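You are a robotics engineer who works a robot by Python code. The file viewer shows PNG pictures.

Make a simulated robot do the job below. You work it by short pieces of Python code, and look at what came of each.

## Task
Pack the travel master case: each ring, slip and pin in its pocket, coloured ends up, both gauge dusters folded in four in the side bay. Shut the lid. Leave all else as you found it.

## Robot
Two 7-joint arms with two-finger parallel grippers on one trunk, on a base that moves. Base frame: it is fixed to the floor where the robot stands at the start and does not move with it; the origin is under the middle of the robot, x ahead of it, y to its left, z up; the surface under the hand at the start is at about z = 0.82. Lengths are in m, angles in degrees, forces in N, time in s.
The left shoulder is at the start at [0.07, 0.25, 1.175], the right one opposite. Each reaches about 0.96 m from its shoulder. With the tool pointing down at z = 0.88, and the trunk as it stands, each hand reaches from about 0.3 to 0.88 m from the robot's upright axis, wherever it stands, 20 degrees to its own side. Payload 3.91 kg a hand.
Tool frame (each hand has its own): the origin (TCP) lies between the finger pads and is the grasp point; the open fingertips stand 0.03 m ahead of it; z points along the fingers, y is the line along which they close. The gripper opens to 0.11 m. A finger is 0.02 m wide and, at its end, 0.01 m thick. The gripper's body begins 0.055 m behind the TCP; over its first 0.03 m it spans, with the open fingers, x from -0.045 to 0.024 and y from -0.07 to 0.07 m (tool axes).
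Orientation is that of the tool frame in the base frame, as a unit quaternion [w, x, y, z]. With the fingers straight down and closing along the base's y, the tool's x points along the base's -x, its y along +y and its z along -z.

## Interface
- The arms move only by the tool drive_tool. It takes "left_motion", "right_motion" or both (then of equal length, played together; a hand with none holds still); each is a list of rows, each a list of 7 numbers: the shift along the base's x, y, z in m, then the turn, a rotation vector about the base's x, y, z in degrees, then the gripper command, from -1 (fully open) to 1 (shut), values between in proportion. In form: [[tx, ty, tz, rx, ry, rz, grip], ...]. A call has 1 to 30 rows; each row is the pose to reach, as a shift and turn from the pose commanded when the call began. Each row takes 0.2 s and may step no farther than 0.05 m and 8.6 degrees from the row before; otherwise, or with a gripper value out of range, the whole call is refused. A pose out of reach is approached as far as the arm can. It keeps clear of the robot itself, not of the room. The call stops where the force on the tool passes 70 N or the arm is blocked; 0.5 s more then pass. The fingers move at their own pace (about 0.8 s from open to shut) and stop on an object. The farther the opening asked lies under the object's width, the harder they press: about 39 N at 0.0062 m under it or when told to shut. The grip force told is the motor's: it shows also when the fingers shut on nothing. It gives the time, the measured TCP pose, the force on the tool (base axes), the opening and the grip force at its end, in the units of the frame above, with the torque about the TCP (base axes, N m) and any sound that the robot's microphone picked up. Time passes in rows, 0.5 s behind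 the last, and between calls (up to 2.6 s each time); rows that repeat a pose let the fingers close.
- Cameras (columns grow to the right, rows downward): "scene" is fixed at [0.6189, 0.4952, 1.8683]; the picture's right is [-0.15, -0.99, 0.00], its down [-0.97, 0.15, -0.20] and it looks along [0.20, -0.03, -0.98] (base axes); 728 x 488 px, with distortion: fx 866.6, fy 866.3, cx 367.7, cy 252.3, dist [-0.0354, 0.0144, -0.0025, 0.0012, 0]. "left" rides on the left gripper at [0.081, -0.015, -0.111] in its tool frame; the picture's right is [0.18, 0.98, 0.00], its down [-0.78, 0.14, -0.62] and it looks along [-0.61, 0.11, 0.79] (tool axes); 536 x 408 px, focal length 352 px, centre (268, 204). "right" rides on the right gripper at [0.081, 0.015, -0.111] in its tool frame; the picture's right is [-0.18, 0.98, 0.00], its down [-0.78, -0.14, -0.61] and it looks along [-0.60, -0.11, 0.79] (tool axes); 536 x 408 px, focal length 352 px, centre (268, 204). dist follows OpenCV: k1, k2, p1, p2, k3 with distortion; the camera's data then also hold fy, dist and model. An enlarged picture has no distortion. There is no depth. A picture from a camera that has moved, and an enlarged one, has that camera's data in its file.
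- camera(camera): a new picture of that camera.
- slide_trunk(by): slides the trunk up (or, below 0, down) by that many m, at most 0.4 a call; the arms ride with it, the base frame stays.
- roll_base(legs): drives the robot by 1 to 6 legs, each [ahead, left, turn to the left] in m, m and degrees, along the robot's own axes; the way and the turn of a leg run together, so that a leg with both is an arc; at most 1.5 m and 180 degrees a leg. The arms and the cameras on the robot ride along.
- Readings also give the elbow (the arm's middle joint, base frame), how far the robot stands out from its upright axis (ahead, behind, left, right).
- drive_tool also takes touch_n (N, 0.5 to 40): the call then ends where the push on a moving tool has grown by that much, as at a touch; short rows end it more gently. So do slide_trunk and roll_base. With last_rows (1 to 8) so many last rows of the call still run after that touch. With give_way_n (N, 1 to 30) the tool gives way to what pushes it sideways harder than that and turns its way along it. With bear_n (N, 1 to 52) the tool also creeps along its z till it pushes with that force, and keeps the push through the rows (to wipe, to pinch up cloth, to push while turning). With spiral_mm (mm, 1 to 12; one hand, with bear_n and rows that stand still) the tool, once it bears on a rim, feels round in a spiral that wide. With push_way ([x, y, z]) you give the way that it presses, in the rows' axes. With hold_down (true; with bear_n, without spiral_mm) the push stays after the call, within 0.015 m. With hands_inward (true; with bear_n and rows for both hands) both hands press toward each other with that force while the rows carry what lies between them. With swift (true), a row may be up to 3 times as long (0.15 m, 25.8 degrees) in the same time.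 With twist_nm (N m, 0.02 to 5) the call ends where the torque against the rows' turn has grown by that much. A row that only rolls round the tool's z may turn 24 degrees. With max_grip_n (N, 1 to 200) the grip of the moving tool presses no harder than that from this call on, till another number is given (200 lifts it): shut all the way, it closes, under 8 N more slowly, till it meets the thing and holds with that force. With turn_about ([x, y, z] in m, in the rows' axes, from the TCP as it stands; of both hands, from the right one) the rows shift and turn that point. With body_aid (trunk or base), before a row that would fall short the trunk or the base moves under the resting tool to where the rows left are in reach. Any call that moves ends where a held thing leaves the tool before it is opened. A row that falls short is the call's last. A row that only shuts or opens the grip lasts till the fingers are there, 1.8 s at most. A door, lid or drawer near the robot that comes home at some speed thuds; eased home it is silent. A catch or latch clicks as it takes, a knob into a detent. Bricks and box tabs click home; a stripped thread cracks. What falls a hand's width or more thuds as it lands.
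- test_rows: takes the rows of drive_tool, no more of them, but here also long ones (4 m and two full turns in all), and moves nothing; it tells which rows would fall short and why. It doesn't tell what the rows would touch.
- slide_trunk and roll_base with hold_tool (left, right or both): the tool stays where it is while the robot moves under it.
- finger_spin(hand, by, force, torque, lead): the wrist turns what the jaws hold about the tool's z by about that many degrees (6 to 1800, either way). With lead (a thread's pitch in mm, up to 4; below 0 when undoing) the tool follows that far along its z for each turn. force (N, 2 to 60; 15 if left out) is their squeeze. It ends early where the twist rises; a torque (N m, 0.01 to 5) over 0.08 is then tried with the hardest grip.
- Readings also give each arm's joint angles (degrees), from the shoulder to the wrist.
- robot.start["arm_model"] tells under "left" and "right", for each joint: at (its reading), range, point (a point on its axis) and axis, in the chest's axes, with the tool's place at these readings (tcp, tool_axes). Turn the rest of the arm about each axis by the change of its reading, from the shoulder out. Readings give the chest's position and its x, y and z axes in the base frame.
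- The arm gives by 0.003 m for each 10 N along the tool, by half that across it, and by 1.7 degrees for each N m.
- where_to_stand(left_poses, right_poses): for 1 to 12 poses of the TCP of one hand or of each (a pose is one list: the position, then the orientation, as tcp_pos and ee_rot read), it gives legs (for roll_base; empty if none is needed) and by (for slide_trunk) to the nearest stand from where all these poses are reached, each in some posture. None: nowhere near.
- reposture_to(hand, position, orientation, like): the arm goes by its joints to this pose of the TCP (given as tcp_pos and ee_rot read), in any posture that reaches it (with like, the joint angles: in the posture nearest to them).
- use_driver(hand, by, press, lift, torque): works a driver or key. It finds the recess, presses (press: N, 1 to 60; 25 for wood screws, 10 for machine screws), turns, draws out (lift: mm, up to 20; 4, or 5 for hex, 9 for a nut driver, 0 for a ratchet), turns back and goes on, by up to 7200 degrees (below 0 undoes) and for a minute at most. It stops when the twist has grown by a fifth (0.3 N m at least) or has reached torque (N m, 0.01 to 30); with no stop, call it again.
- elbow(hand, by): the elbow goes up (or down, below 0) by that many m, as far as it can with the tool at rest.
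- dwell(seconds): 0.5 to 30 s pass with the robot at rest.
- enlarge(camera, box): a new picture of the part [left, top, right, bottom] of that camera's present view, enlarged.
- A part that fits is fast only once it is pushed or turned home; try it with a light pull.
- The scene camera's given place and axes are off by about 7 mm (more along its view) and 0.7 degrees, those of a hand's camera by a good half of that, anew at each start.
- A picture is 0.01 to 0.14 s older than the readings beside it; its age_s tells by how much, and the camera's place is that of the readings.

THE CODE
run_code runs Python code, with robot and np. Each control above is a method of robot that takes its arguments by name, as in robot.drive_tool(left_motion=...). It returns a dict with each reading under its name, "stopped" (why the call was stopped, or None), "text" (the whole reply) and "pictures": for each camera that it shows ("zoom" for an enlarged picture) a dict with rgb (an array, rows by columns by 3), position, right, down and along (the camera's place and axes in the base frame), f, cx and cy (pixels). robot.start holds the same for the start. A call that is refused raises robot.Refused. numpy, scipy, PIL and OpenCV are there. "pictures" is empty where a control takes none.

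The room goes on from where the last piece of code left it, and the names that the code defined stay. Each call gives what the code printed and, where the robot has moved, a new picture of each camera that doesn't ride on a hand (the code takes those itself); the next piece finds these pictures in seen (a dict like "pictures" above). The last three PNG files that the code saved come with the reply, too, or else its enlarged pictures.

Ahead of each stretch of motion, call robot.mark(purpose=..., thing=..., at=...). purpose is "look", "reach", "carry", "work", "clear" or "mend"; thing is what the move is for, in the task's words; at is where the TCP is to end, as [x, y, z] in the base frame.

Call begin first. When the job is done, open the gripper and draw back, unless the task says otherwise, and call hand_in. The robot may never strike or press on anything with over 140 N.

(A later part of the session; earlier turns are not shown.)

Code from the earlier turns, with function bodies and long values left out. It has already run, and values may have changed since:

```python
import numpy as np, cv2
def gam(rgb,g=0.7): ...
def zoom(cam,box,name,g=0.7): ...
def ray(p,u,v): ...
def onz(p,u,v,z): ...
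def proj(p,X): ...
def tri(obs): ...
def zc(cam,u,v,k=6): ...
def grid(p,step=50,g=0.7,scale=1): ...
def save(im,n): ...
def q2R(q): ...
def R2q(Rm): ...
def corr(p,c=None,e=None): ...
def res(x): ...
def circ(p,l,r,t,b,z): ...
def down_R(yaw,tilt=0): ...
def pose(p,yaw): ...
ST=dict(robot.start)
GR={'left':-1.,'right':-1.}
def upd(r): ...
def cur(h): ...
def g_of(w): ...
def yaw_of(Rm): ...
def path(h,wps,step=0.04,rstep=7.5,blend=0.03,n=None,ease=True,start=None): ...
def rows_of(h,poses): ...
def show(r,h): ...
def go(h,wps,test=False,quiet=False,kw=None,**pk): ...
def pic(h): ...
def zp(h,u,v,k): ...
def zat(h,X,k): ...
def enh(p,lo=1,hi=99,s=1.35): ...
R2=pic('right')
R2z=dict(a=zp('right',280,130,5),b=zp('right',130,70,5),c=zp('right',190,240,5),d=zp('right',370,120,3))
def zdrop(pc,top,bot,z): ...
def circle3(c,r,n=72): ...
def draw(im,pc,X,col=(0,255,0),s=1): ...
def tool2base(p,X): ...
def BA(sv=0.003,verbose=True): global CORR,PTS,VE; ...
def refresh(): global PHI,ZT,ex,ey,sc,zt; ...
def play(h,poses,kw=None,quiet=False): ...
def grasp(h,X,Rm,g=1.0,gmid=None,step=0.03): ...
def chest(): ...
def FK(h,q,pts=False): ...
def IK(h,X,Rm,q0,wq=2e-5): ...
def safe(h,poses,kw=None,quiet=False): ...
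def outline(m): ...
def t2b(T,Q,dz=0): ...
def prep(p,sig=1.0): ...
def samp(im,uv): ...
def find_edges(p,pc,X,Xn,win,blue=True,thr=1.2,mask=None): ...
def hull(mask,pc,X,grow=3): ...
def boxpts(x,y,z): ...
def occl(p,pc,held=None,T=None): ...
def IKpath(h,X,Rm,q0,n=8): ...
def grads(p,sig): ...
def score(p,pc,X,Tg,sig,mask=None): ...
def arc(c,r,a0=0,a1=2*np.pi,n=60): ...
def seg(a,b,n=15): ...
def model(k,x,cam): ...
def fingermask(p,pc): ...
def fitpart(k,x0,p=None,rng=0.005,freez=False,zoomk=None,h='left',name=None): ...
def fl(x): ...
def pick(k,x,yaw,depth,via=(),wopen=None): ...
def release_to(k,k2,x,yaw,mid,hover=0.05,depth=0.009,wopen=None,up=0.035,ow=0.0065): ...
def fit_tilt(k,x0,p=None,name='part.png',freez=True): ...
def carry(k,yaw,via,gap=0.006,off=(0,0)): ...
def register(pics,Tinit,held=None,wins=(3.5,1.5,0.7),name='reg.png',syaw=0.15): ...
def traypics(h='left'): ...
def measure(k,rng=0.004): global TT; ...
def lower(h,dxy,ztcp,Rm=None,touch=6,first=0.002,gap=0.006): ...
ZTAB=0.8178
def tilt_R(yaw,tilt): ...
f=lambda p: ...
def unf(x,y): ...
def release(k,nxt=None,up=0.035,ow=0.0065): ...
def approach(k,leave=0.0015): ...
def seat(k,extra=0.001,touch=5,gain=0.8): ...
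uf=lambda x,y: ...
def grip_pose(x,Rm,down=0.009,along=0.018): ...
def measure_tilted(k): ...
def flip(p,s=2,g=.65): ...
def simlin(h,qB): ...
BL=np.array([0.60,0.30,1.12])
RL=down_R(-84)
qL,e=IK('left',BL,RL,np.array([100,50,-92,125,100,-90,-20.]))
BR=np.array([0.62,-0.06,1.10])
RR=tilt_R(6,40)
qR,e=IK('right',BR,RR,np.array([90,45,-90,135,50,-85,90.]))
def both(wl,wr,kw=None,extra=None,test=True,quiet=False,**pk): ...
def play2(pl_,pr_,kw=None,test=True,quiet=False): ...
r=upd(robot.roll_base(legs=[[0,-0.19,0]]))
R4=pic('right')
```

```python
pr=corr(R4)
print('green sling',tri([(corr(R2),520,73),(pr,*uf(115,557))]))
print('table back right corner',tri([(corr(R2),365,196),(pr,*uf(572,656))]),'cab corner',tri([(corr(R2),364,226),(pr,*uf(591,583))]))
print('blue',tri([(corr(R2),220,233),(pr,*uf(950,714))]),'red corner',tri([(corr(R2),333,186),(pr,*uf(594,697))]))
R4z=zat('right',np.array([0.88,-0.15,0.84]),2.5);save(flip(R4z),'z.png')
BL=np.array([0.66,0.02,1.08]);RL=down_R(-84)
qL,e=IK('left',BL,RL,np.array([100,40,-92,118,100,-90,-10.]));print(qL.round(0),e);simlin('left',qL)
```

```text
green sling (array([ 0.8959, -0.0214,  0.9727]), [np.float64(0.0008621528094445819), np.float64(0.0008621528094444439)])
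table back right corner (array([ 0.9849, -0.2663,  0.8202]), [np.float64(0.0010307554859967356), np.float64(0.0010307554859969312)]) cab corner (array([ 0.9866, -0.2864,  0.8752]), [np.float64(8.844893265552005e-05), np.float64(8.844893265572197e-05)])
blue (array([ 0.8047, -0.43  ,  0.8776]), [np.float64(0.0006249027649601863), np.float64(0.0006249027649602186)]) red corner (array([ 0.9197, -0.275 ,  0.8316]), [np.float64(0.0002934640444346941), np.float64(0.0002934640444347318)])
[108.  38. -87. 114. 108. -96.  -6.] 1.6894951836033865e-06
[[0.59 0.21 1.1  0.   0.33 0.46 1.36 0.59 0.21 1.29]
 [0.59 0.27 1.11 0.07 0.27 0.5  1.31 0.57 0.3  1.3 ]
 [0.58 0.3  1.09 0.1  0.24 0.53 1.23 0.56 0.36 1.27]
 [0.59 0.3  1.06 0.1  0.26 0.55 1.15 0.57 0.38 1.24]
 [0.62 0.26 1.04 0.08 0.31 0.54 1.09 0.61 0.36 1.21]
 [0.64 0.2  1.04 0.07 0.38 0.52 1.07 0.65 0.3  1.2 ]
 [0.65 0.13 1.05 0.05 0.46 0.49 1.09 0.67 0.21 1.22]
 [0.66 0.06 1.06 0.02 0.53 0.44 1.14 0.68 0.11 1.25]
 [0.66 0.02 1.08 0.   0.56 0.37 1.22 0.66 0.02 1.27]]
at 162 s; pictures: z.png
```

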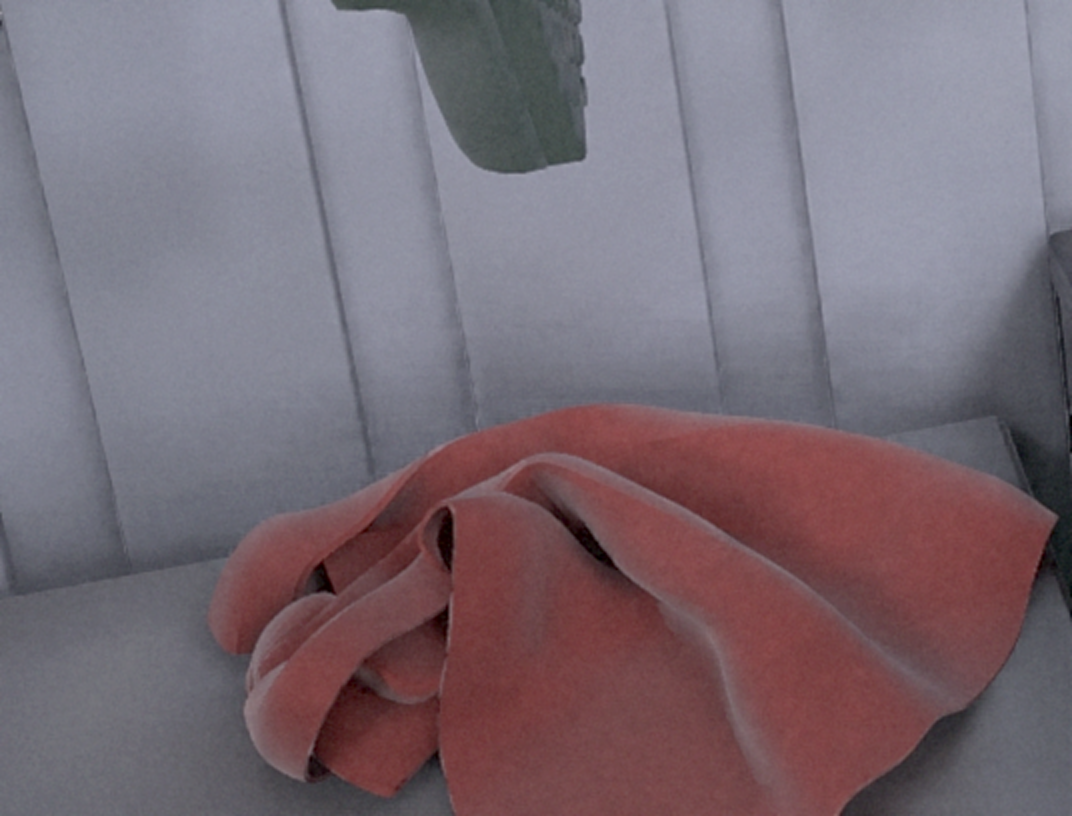

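```python
BL=np.array([0.66,-0.02,1.08]);qL,e=IK('left',BL,RL,qL)
robot.mark(purpose='reach',thing='beige gauge duster',at=fl(BL))
r=upd(robot.reposture_to(hand='left',position=fl(BL),orientation=fl(R2q(RL)),like=fl(qL)));show(r,'left')
L14=pic('left');save(grid(L14,scale=2),'l.png')
def ortho(pics,z=ZTAB+0.001,x=(0.48,1.0),y=(-0.36,0.12),res=0.0005,g=0.7,mask=True,lines=True):
    """top view as the robot sees it: up = +x, left = +y"""
    xs=np.arange(x[1],x[0],-res);ys=np.arange(y[1],y[0],-res);XX,YY=np.meshgrid(xs,ys,indexing='ij')
    G=np.c_[XX.ravel(),YY.ravel(),np.full(XX.size,z)];out=np.zeros((*XX.shape,3),np.uint8)
    for p in pics:
        pc=corr(p);uv=proj(pc,G).reshape(*XX.shape,2).astype(np.float32)-0.5;H,W=p['rgb'].shape[:2]
        ok=(uv[...,0]>=0)&(uv[...,0]<W-1)&(uv[...,1]>=0)&(uv[...,1]<H-1)&(((G-pc['position'])@pc['along']).reshape(XX.shape)>0)
        if mask and p['cam']!='scene':
            m=np.zeros((H,W),np.uint8);hull(m,pc,tool2base(p,boxpts([-.045,.024],[-.07,.07],[-.054,-.085])))
            ok&=cv2.remap(m,uv[...,0],uv[...,1],cv2.INTER_NEAREST)==0
        im=cv2.remap(gam(p['rgb'],g),uv[...,0],uv[...,1],cv2.INTER_CUBIC);out[ok]=im[ok]
    if lines:
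        for xv in np.arange(np.ceil(x[0]*20)/20,x[1],0.05):
            r_=int(round((x[1]-xv)/res));out[min(r_,len(xs)-1),::6]=(255,255,0);cv2.putText(out,'%.2f'%xv,(2,r_-2),0,0.4,(255,255,0),1)
        for yv in np.arange(np.ceil(y[0]*20)/20,y[1],0.05):
            c_=int(round((y[1]-yv)/res));out[::6,min(c_,len(ys)-1)]=(255,255,0);cv2.putText(out,'%.2f'%yv,(c_+2,12),0,0.4,(255,255,0),1)
    return out
def tiles(h,k=2):
    ps=[pic(h)]
    for u in(134,268,402):
        for v in(102,190): ps.append(zp(h,u,v,k))
    return ps
TL=tiles('left');save(ortho(TL),'o.png')
```

```text
Traceback (most recent call last):
  File "code85", line 4, in <module>
    r=upd(robot.reposture_to(hand='left',position=fl(BL),orientation=fl(R2q(RL)),like=fl(qL)));show(r,'left')
          ~~~~~~~~~~~~~~~~~~^^^^^^^^^^^^^^^^^^^^^^^^^^^^^^^^^^^^^^^^^^^^^^^^^^^^^^^^^^^^^^^^^
Refused: it found no way there; nothing moved
at 162 s; pictures: scene
```

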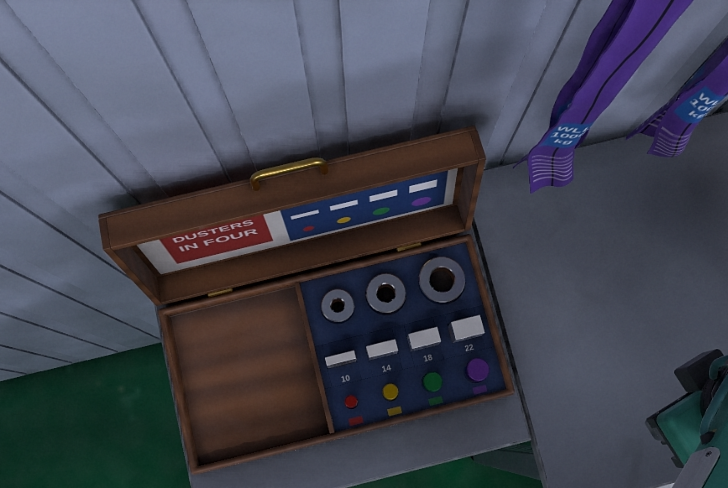

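```python
def ortho(pics,z=ZTAB+0.001,x=(0.48,1.0),y=(-0.36,0.12),res=0.0005,g=0.7,mask=True,lines=True):
    """top view as the robot sees it: up = +x, left = +y"""
    xs=np.arange(x[1],x[0],-res);ys=np.arange(y[1],y[0],-res);XX,YY=np.meshgrid(xs,ys,indexing='ij')
    G=np.c_[XX.ravel(),YY.ravel(),np.full(XX.size,z)];out=np.zeros((*XX.shape,3),np.uint8)
    for p in pics:
        pc=corr(p);uv=proj(pc,G).reshape(*XX.shape,2).astype(np.float32)-0.5;H,W=p['rgb'].shape[:2]
        ok=(uv[...,0]>=0)&(uv[...,0]<W-1)&(uv[...,1]>=0)&(uv[...,1]<H-1)&(((G-pc['position'])@pc['along']).reshape(XX.shape)>0)
        if mask and p['cam']!='scene':
            m=np.zeros((H,W),np.uint8);hull(m,pc,tool2base(p,boxpts([-.045,.024],[-.07,.07],[-.054,-.085])))
            ok&=cv2.remap(m,uv[...,0],uv[...,1],cv2.INTER_NEAREST)==0
        im=cv2.remap(gam(p['rgb'],g),uv[...,0],uv[...,1],cv2.INTER_CUBIC);out[ok]=im[ok]
    if lines:
        for xv in np.arange(np.ceil(x[0]*20)/20,x[1],0.05):
            r_=int(round((x[1]-xv)/res));out[min(r_,len(xs)-1),::6]=(255,255,0);cv2.putText(out,'%.2f'%xv,(2,r_-2),0,0.4,(255,255,0),1)
        for yv in np.arange(np.ceil(y[0]*20)/20,y[1],0.05):
            c_=int(round((y[1]-yv)/res));out[::6,min(c_,len(ys)-1)]=(255,255,0);cv2.putText(out,'%.2f'%yv,(c_+2,12),0,0.4,(255,255,0),1)
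    return out
def tiles(h,k=2):
    ps=[pic(h)]
    for u in(134,268,402):
        for v in(102,190): ps.append(zp(h,u,v,k))
    return ps
for BL in([0.65,0.0,1.04],[0.66,0.03,1.04],[0.66,0.06,1.03],[0.64,0.10,1.02]):
    BL=np.array(BL);qL,e=IK('left',BL,RL,np.array([98,40,-88,118,98,-92,-10.]))
    robot.mark(purpose='reach',thing='beige gauge duster',at=fl(BL))
    try:
        r=upd(robot.reposture_to(hand='left',position=fl(BL),orientation=fl(R2q(RL)),like=fl(qL)));show(r,'left');break
    except robot.Refused as ex_: print(BL,qL.round(0),ex_)
L14=pic('left');save(grid(L14,scale=2),'l.png')
TL=tiles('left');save(ortho(TL),'o.png')
```

```text
left pos [0.6501 0.0007 1.0397] yaw -84.0 z [ 0.003  0.    -1.   ] F [0.2, 0.2, 0.1] T [-0.03, 0.04, 0.0] w 0.0484 gf 0.1 q [101.4, 35.2, -85.2, 117.2, 103.4, -95.7, -0.8]
at 168 s; pictures: scene, l.png, o.png
```

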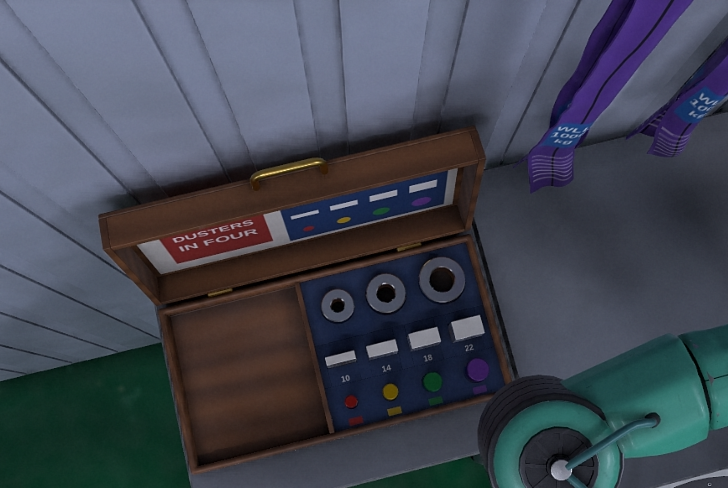

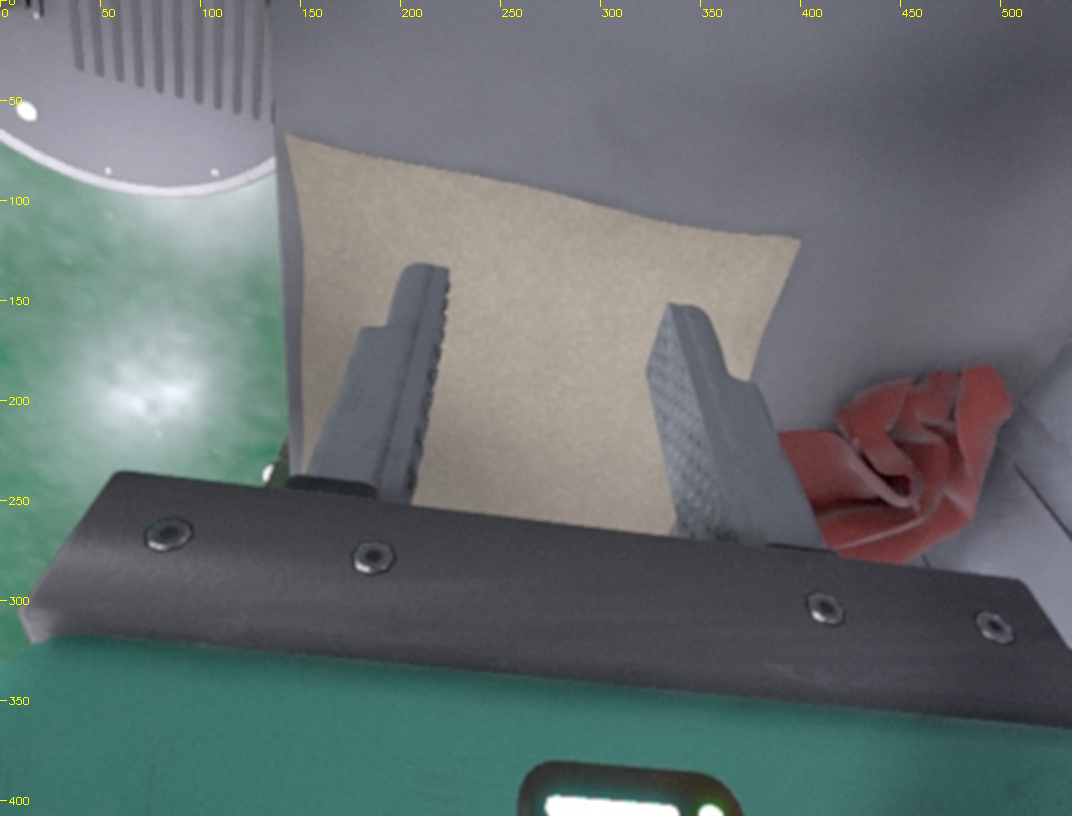

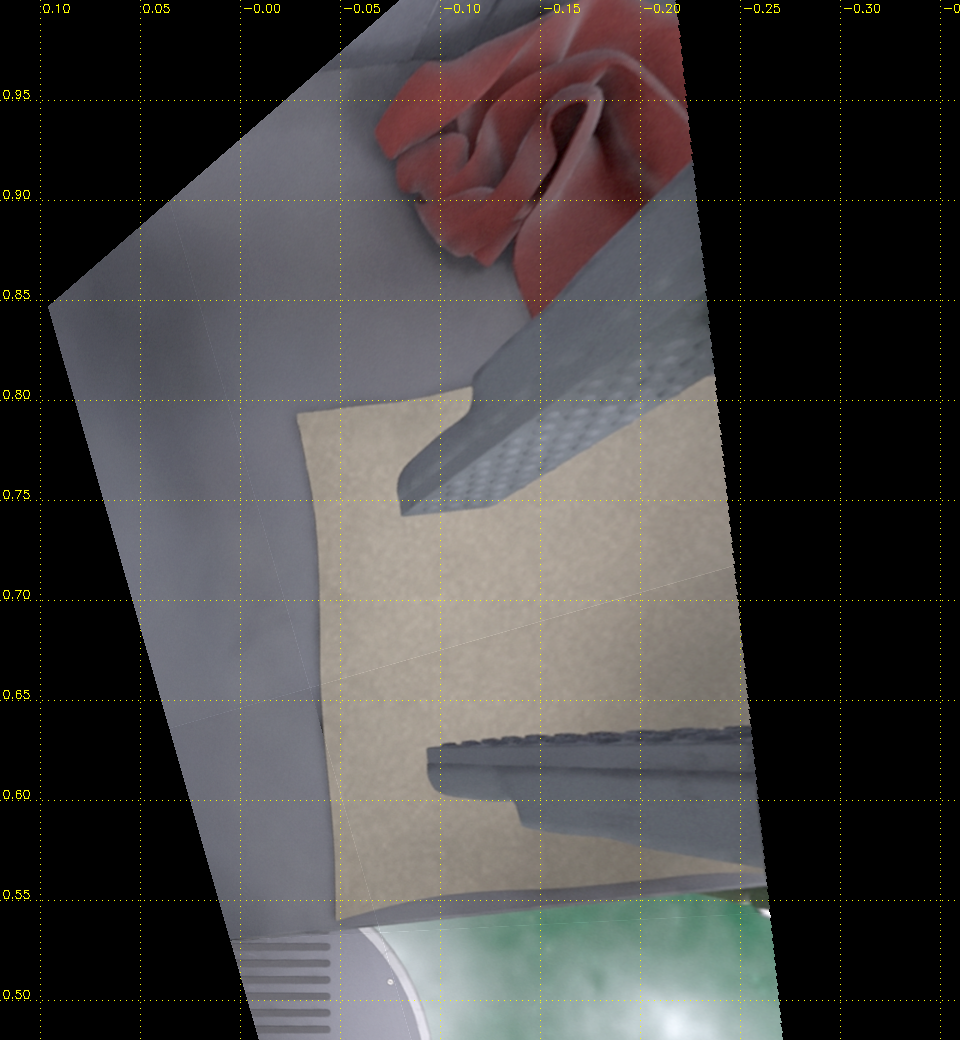

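```python
FR=onz(corr(R2z['a']),262,295,0.82);print(FR)
HL=np.array([0.7765,-0.046,0.925]);HR=np.array([FR[0]-0.019,FR[1]+0.015,0.925])
RLf=down_R(-86);RRf=down_R(94)
robot.mark(purpose='reach',thing='beige gauge duster',at=fl(HL-[0,0,0.075]))
r=both([(HL+[-0.02,0.005,0.03],RLf,g_of(0.03)),(HL,RLf,g_of(0.026))],[(HR+[-0.03,0,0.05],tilt_R(80,5),g_of(0.03)),(HR,RRf,g_of(0.026))])
print(ST['left_elbow'],ST['right_elbow'])
TL=tiles('left');TR=tiles('right')
save(np.hstack([ortho(TL,x=(0.68,0.92),y=(-0.2,0.04),res=0.0004),ortho(TR,z=0.821,x=(0.68,0.92),y=(-0.36,-0.12),res=0.0004)]),'o.png')
save(np.hstack([grid(TL[0],scale=1.4),grid(TR[0],scale=1.4)]),'v.png')
```

```text
[ 0.812  -0.2745  0.82  ]
left pos [ 0.7762 -0.0462  0.9251] yaw -85.7 z [-0.007 -0.002 -1.   ] F [0.2, -0.1, 0.1] T [0.0, 0.01, 0.0] w 0.0274 gf 0.1 q [91.2, 24.1, -92.0, 93.6, 91.2, -88.3, -16.1]
right pos [ 0.7938 -0.2591  0.9255] yaw 94.0 z [-0.006  0.003 -1.   ] F [-0.4, -0.1, 0.1] T [0.01, -0.06, 0.0] w 0.027 gf 0.0 q [107.7, 32.5, -115.2, 95.7, 103.9, -73.5, -36.2]
  > left joints allow a turn about the tool's z of: [150.0, -190.0]
  > right joints allow a turn about the tool's z of: [220.0, -130.0]
[0.6251, 0.2953, 1.128] [0.583, -0.5501, 1.219]
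at 172 s; pictures: scene, o.png, v.png
```

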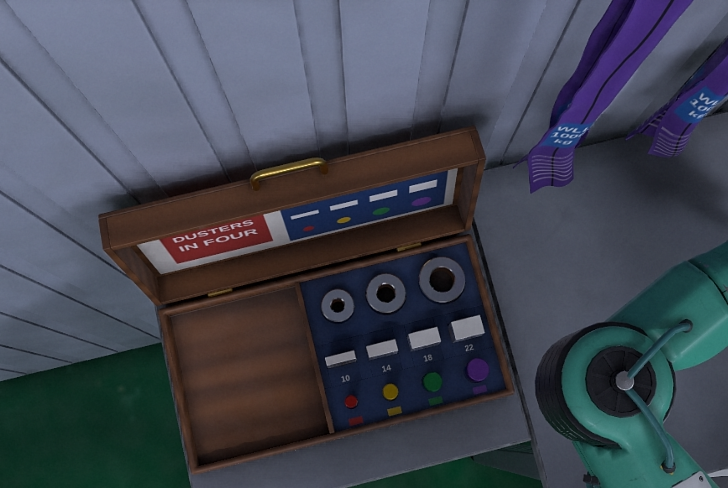

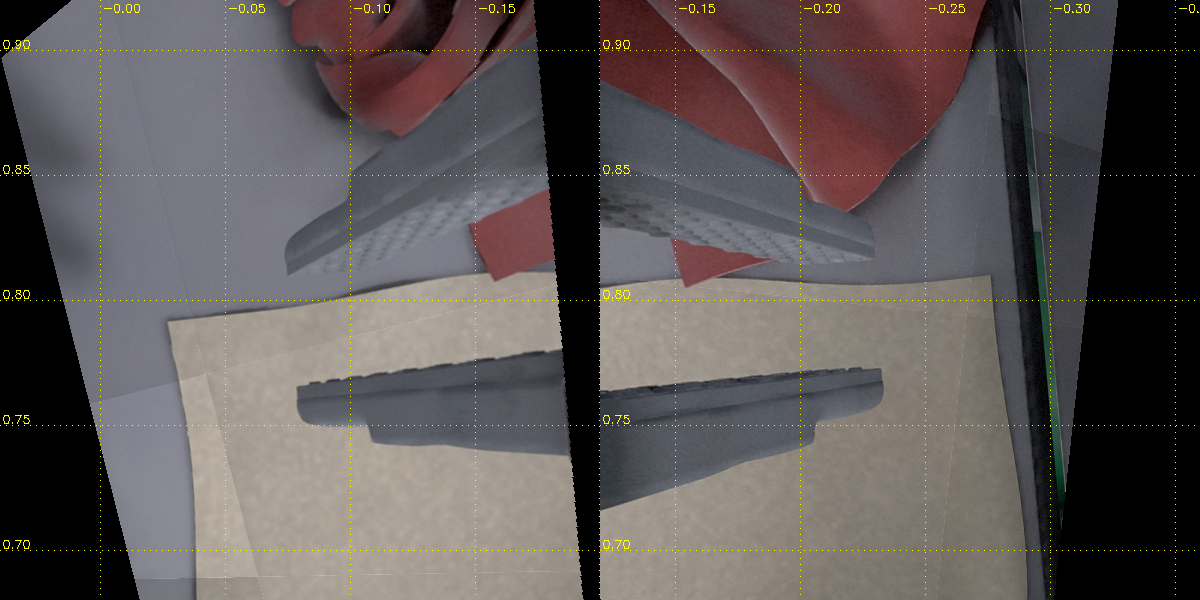

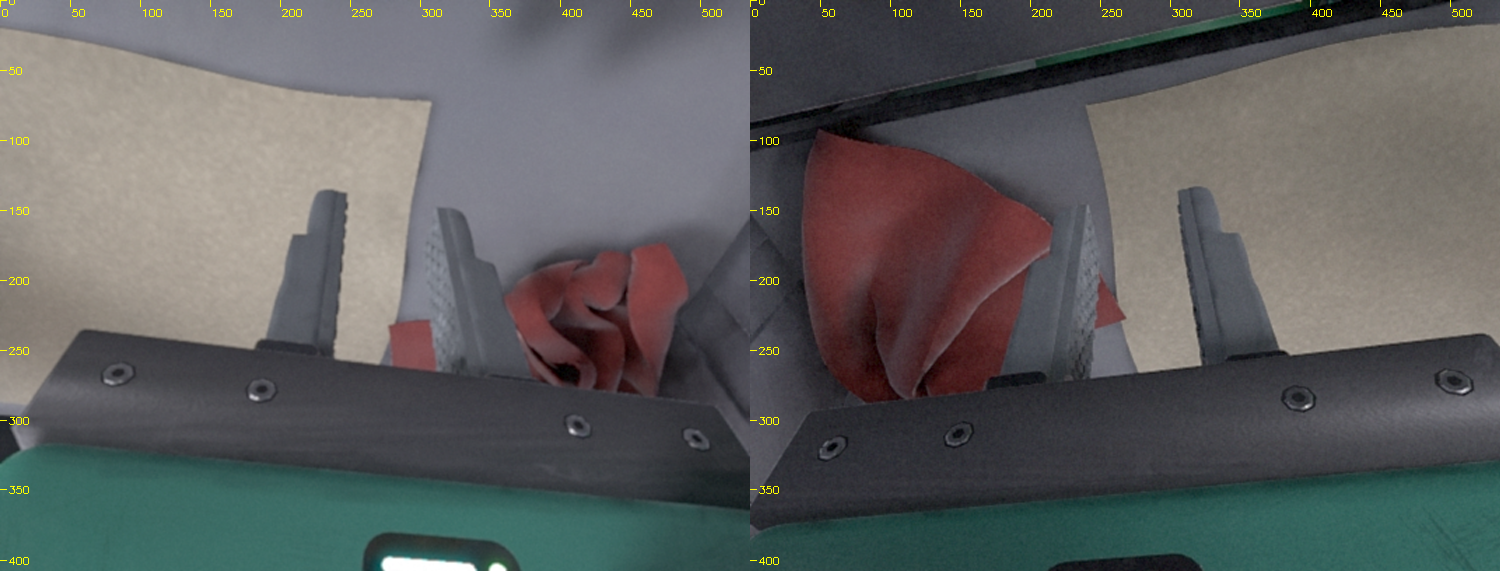

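```python
GL=np.array([0.774,-0.046,0.8535]);GRt=np.array([0.7885,-0.263,0.8565])
robot.mark(purpose='reach',thing='beige gauge duster',at=fl(GL))
r=both([(GL,RLf,g_of(0.026),0.025)],[(GRt,RRf,g_of(0.026),0.025)])
def still(n,gl,gr):
    return [(*cur('left'),gl)]*n,[(*cur('right'),gr)]*n
r=play2(*still(4,g_of(0.026),g_of(0.026)),kw=dict(bear_n=4),test=False)
save(np.hstack([grid(zp('left',268,150,2.5),scale=1.4),grid(zp('right',268,150,2.5),scale=1.4)]),'v.png')
```

```text
left pos [ 0.774  -0.0465  0.8531] yaw -86.4 z [ 0.001  0.004 -1.   ] F [0.5, 0.2, 0.9] T [-0.01, 0.06, 0.0] w 0.0244 gf 0.1 q [86.1, 23.5, -95.8, 93.1, 85.7, -83.0, -16.2]
right pos [ 0.7879 -0.2632  0.8565] yaw 94.0 z [ 0.004 -0.001 -1.   ] F [0.1, 0.1, 0.1] T [-0.03, 0.02, 0.0] w 0.027 gf 0.1 q [103.2, 31.9, -119.3, 96.4, 99.0, -66.9, -34.3]
  > left joints allow a turn about the tool's z of: [150.0, -190.0]
  > right joints allow a turn about the tool's z of: [210.0, -130.0]
left pos [ 0.7739 -0.0465  0.8527] yaw -86.2 z [ 0.003  0.006 -1.   ] F [0.4, 0.5, 4.4] T [0.01, 0.02, 0.0] w 0.0244 gf 0.4 q [86.1, 23.5, -95.8, 92.9, 85.5, -83.0, -16.2]
right pos [ 0.788  -0.2619  0.8541] yaw 94.0 z [ 0.006  0.    -1.   ] F [-0.1, -0.1, 6.3] T [-0.08, 0.03, 0.01] w 0.026 gf 0.0 q [102.8, 31.8, -119.2, 96.1, 98.8, -66.6, -34.3]
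  > left joints allow a turn about the tool's z of: [150.0, -190.0]
  > right joints allow a turn about the tool's z of: [210.0, -130.0]
at 175 s; pictures: scene, v.png
```

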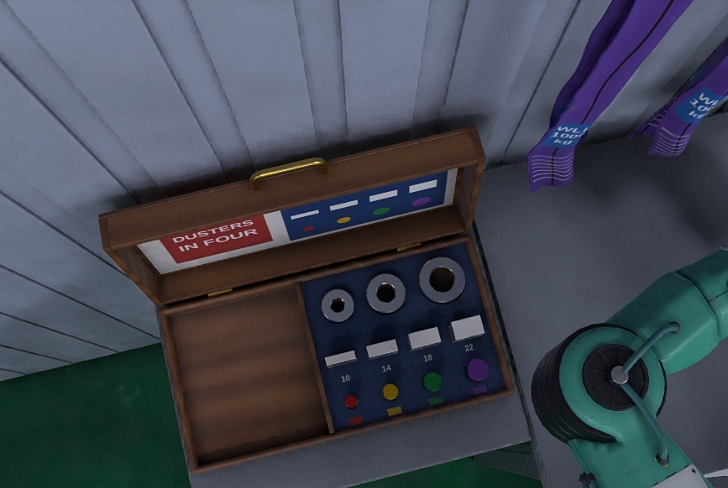

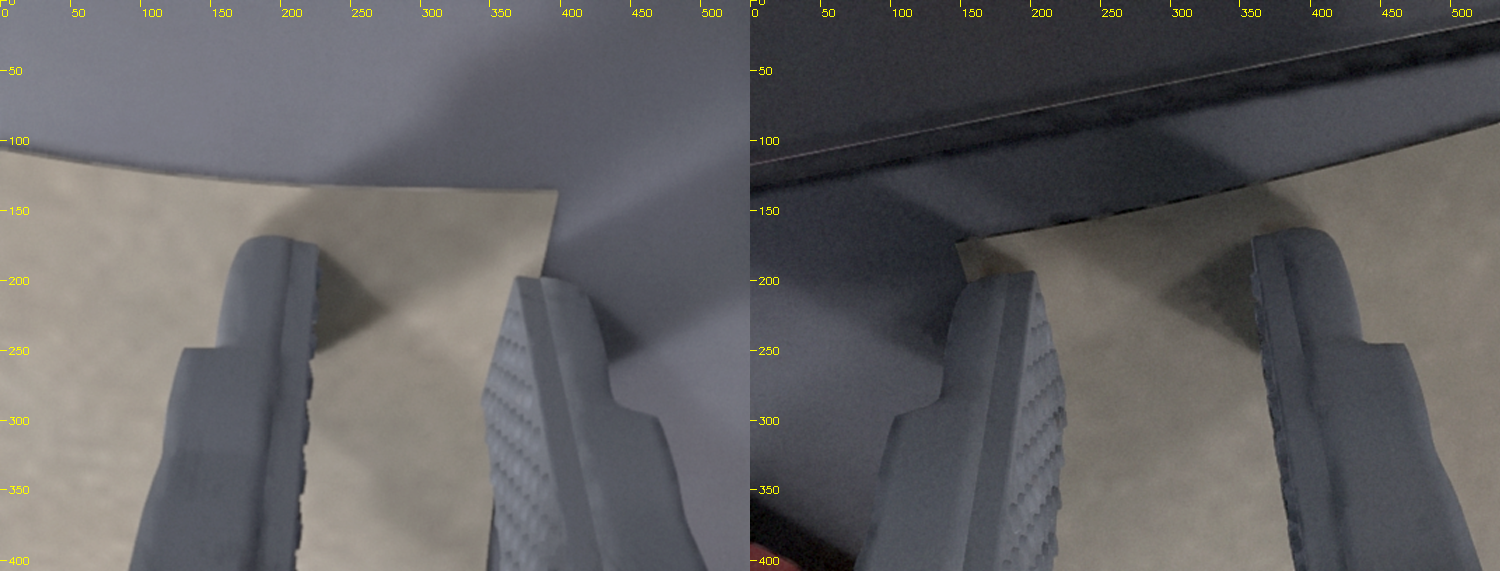

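```python
robot.mark(purpose='work',thing='beige gauge duster',at=fl(cur('left')[0]))
r=play2(*still(3,1.0,1.0),kw=dict(bear_n=4),test=False)
def views(name='v.png',k=2.5,v=150):
    save(np.vstack([np.hstack([grid(zp('left',268,v,k),scale=1.4),grid(zp('right',268,v,k),scale=1.4)]),np.hstack([grid(pic('left'),scale=1.4),grid(pic('right'),scale=1.4)])]),name)
views()
```

```text
left pos [ 0.774  -0.0464  0.8527] yaw -86.2 z [ 0.003  0.006 -1.   ] F [0.4, 0.6, 4.5] T [0.0, 0.02, 0.01] w 0.0 gf 20.1 q [86.0, 23.5, -95.7, 93.0, 85.5, -83.0, -16.1]
right pos [ 0.7883 -0.262   0.8542] yaw 93.9 z [ 0.004 -0.001 -1.   ] F [0.6, -0.3, 3.9] T [-0.04, 0.01, 0.0] w 0.0008 gf 0.9 q [102.9, 31.8, -119.2, 96.1, 98.7, -66.8, -34.2]
  > left joints allow a turn about the tool's z of: [150.0, -190.0]
  > right joints allow a turn about the tool's z of: [210.0, -130.0]
at 180 s; pictures: scene, v.png
```

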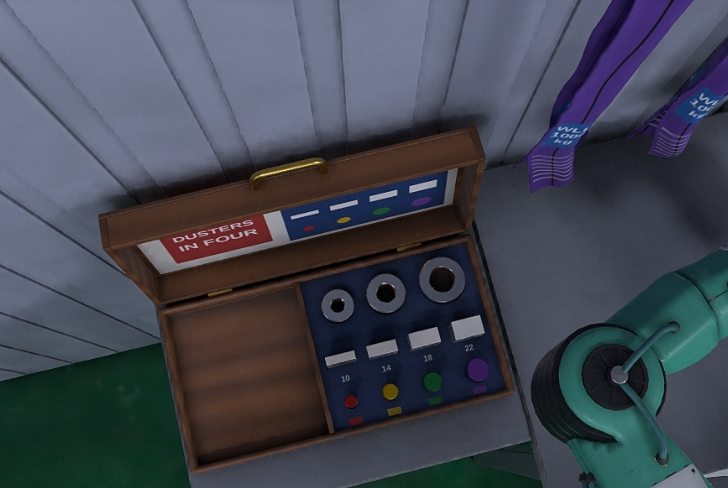

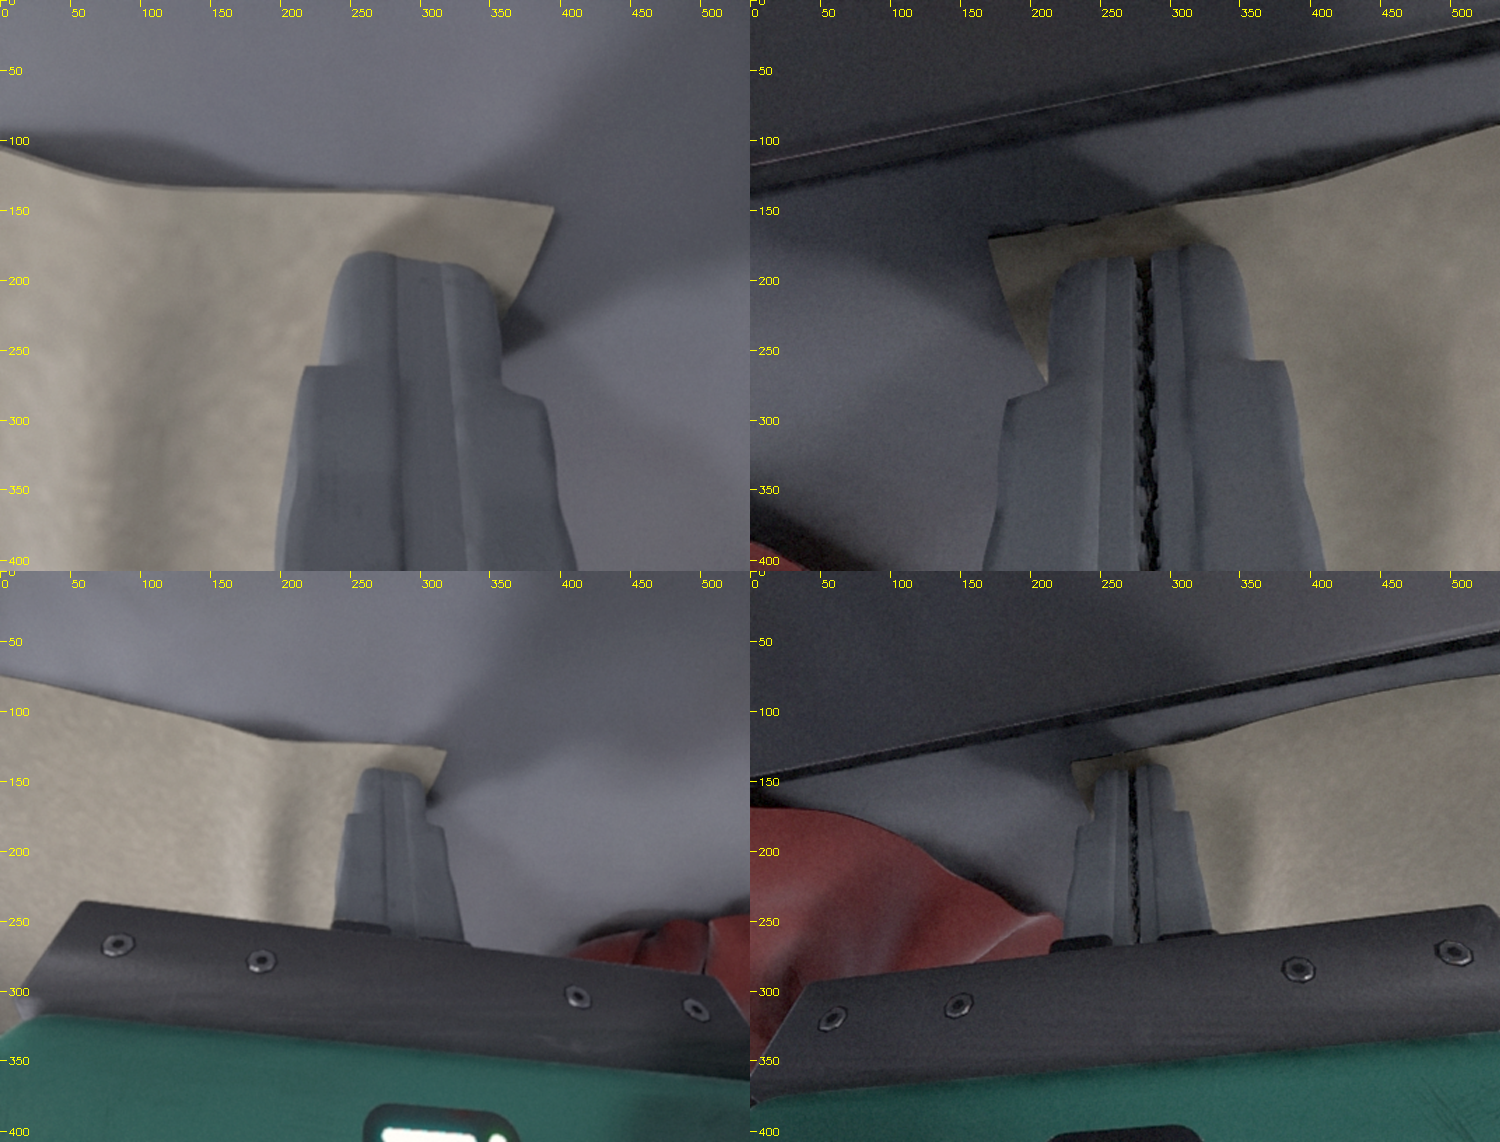

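```python
U=np.array([np.cos(np.radians(4)),np.sin(np.radians(4)),0]);V=np.array([-U[1],U[0],0]);Z=np.array([0,0,1.])
PL0,_=cur('left');PR0,_=cur('right')
robot.mark(purpose='work',thing='beige gauge duster',at=fl(PL0-0.21*U))
d=-0.04*U+0.05*Z
r=both([(PL0+0.01*Z-0.003*U,RLf,1,0.012),(PL0+d,RLf,1,0.015)],[(PR0+0.01*Z-0.003*U,RRf,1,0.012),(PR0+d,RRf,1,0.015)])
views()
```

```text
left pos [ 0.7349 -0.0487  0.9014] yaw -86.2 z [ 0.002 -0.004 -1.   ] F [0.2, -0.1, 0.0] T [0.01, 0.04, -0.01] w 0.0 gf 19.9 q [89.2, 25.8, -92.9, 101.5, 88.3, -86.6, -10.3]
right pos [ 0.7477 -0.2655  0.9027] yaw 94.0 z [ 0.003  0.    -1.   ] F [0.0, 0.0, 0.2] T [-0.01, -0.01, 0.01] w 0.0006 gf 0.0 q [108.5, 35.8, -118.1, 105.3, 100.2, -69.9, -29.9]
  > left joints allow a turn about the tool's z of: [160.0, -180.0]
  > right joints allow a turn about the tool's z of: [210.0, -140.0]
at 182 s; pictures: scene, v.png
```

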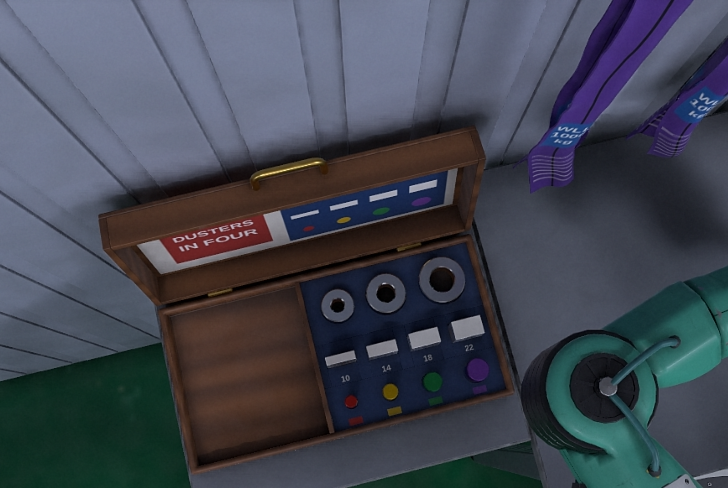

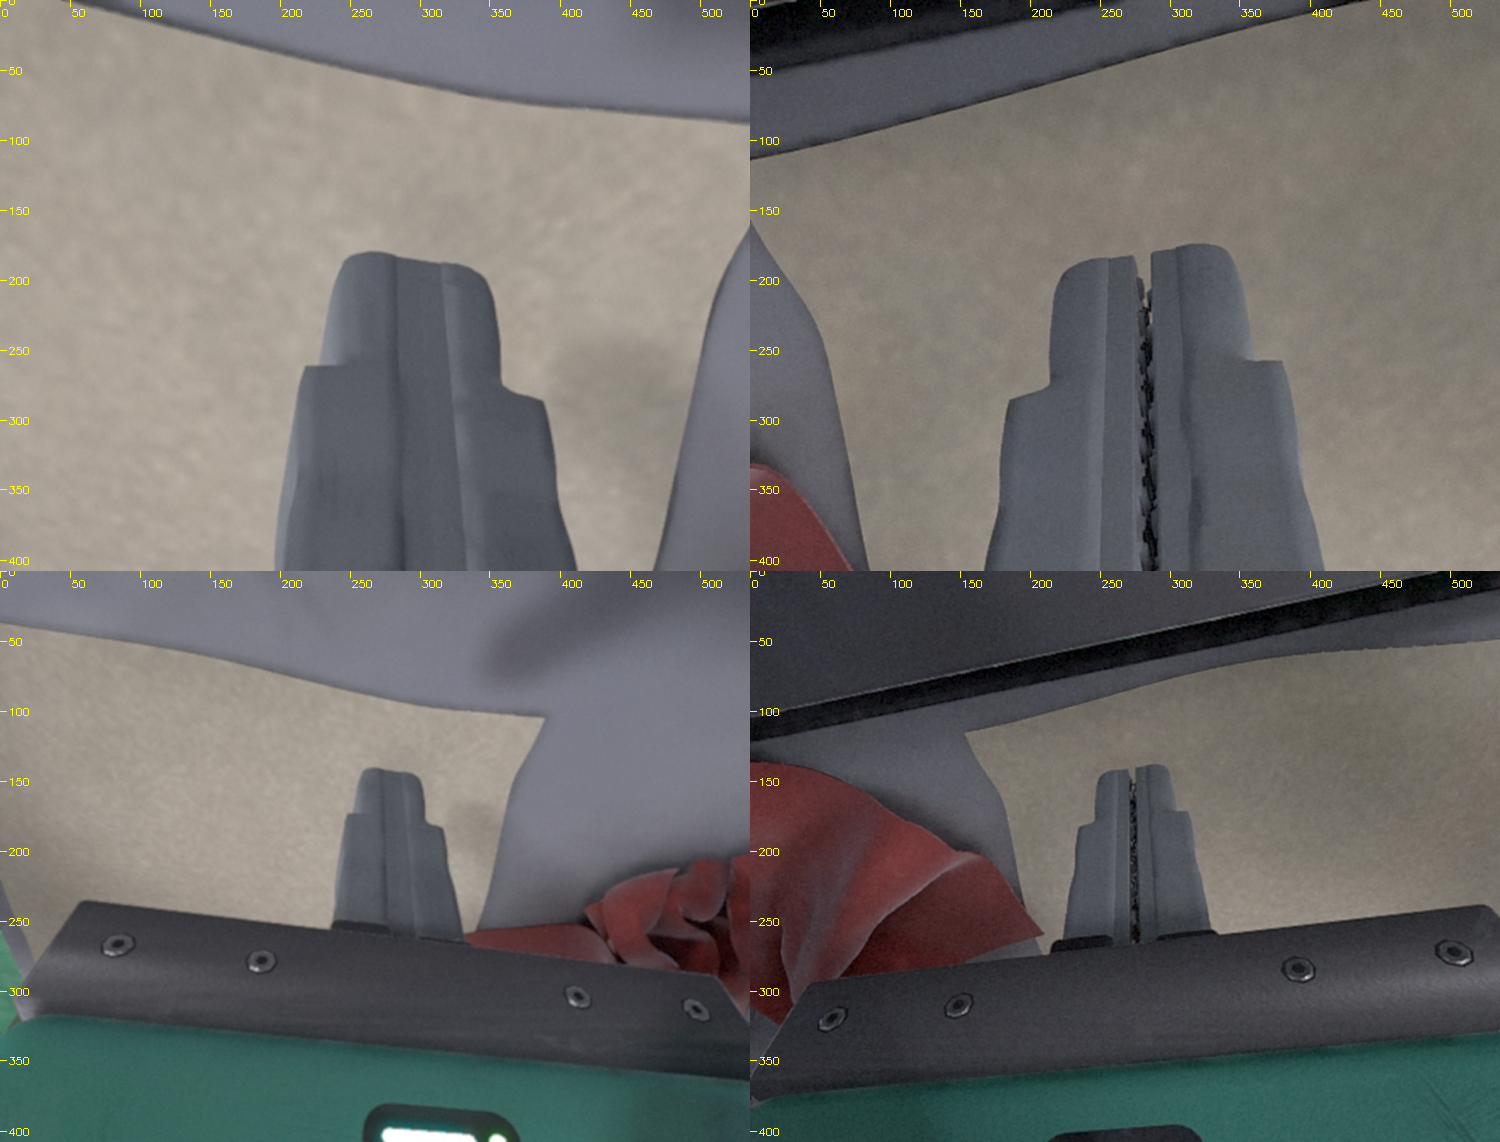

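```python
TL2=tiles('left');TR2=tiles('right')
save(np.hstack([ortho(TL2,z=0.822,x=(0.68,0.92),y=(-0.2,0.04),res=0.0004),ortho(TR2,z=0.823,x=(0.68,0.92),y=(-0.36,-0.12),res=0.0004)]),'o.png')
a=zat('left',np.array([.792,-.028,.822]),6);b=zat('right',np.array([.809,-.276,.823]),6)
save(np.hstack([grid(a,scale=1.4),grid(b,scale=1.4)]),'v.png')
```

```text
at 182 s; pictures: o.png, v.png
```

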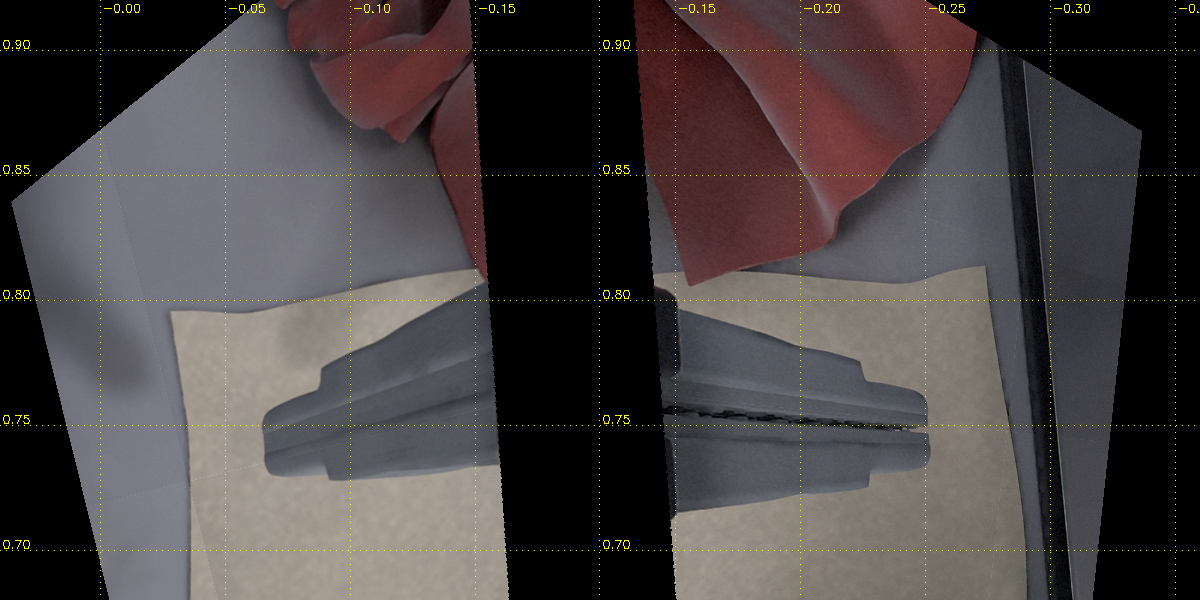

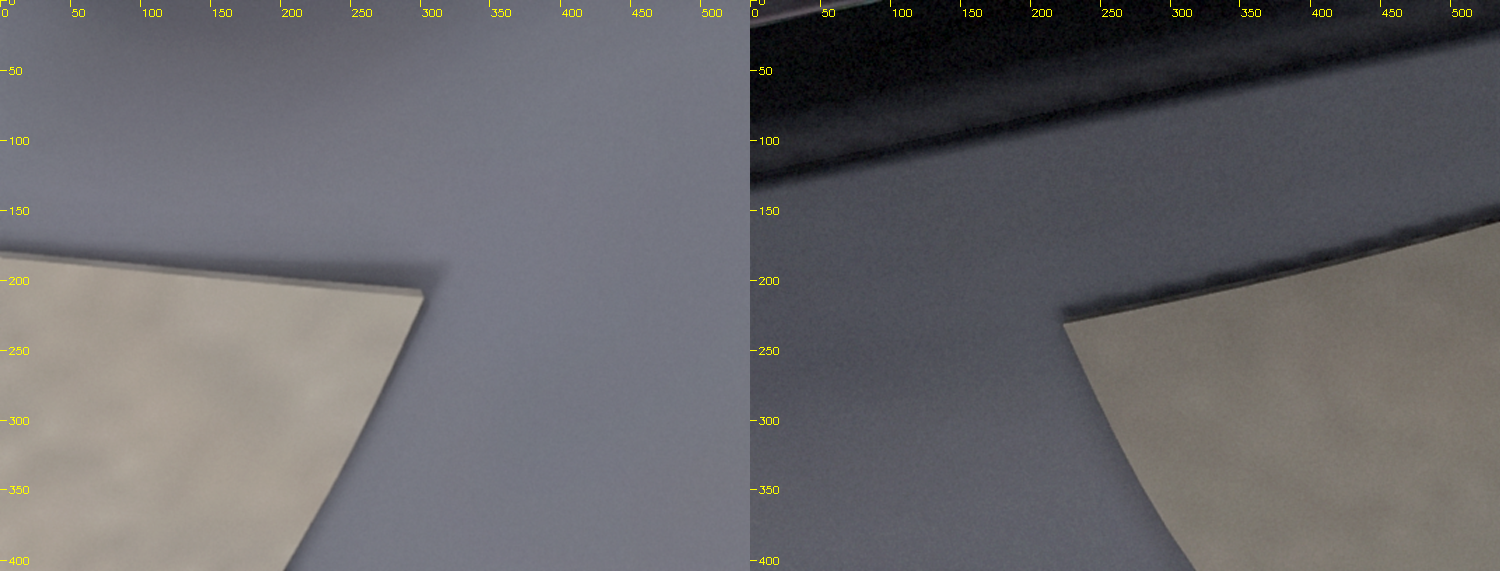

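```python
wo=0.050
GL=np.array([0.7955-0.004-wo/2,-0.032-0.010,0.8545]);GRt=np.array([0.8115-0.004-wo/2,-0.279+0.010,0.856])
robot.mark(purpose='mend',thing='beige gauge duster',at=fl(GL))
r=both([(GL+[0,0,0.02],RLf,g_of(wo),0.02),(GL,RLf,g_of(wo),0.012)],[(GRt+[0,0,0.02],RRf,g_of(wo),0.02),(GRt,RRf,g_of(wo),0.012)],quiet=True)
r=play2(*still(3,g_of(wo),g_of(wo)),kw=dict(bear_n=8),test=False)
pre=np.hstack([grid(zp('left',268,150,2),scale=1.4),grid(zp('right',268,150,2),scale=1.4)]);save(pre,'pre.png')
r=play2(*still(2,1.0,1.0),kw=dict(bear_n=8),test=False)
views(k=2)
```

```text
left pos [ 0.7654 -0.0422  0.8523] yaw -85.7 z [ 0.003 -0.003 -1.   ] F [-0.1, 1.4, 10.0] T [0.02, -0.06, -0.01] w 0.0491 gf 0.0 q [85.6, 24.7, -95.6, 94.9, 85.1, -82.7, -14.9]
right pos [ 0.7822 -0.2687  0.8539] yaw 94.1 z [ 0.003  0.    -1.   ] F [0.1, -0.7, 8.1] T [-0.03, 0.0, 0.0] w 0.0503 gf 0.0 q [102.8, 32.9, -119.3, 97.2, 98.4, -66.7, -34.4]
  > left joints allow a turn about the tool's z of: [150.0, -190.0]
  > right joints allow a turn about the tool's z of: [210.0, -130.0]
left pos [ 0.7663 -0.0423  0.8525] yaw -85.8 z [-0.003 -0.006 -1.   ] F [0.1, -0.6, 7.9] T [-0.08, 0.03, 0.0] w 0.0028 gf 9.7 q [85.6, 24.6, -95.4, 94.6, 85.4, -82.8, -15.3]
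right pos [ 0.7833 -0.2681  0.8538] yaw 93.9 z [ 0.001 -0.001 -1.   ] F [1.2, -0.1, 7.6] T [0.0, 0.02, 0.0] w 0.0028 gf 7.6 q [102.8, 32.8, -119.2, 97.0, 98.3, -67.0, -34.2]
  > left joints allow a turn about the tool's z of: [150.0, -190.0]
  > right joints allow a turn about the tool's z of: [210.0, -130.0]
at 190 s; pictures: scene, pre.png, v.png
```

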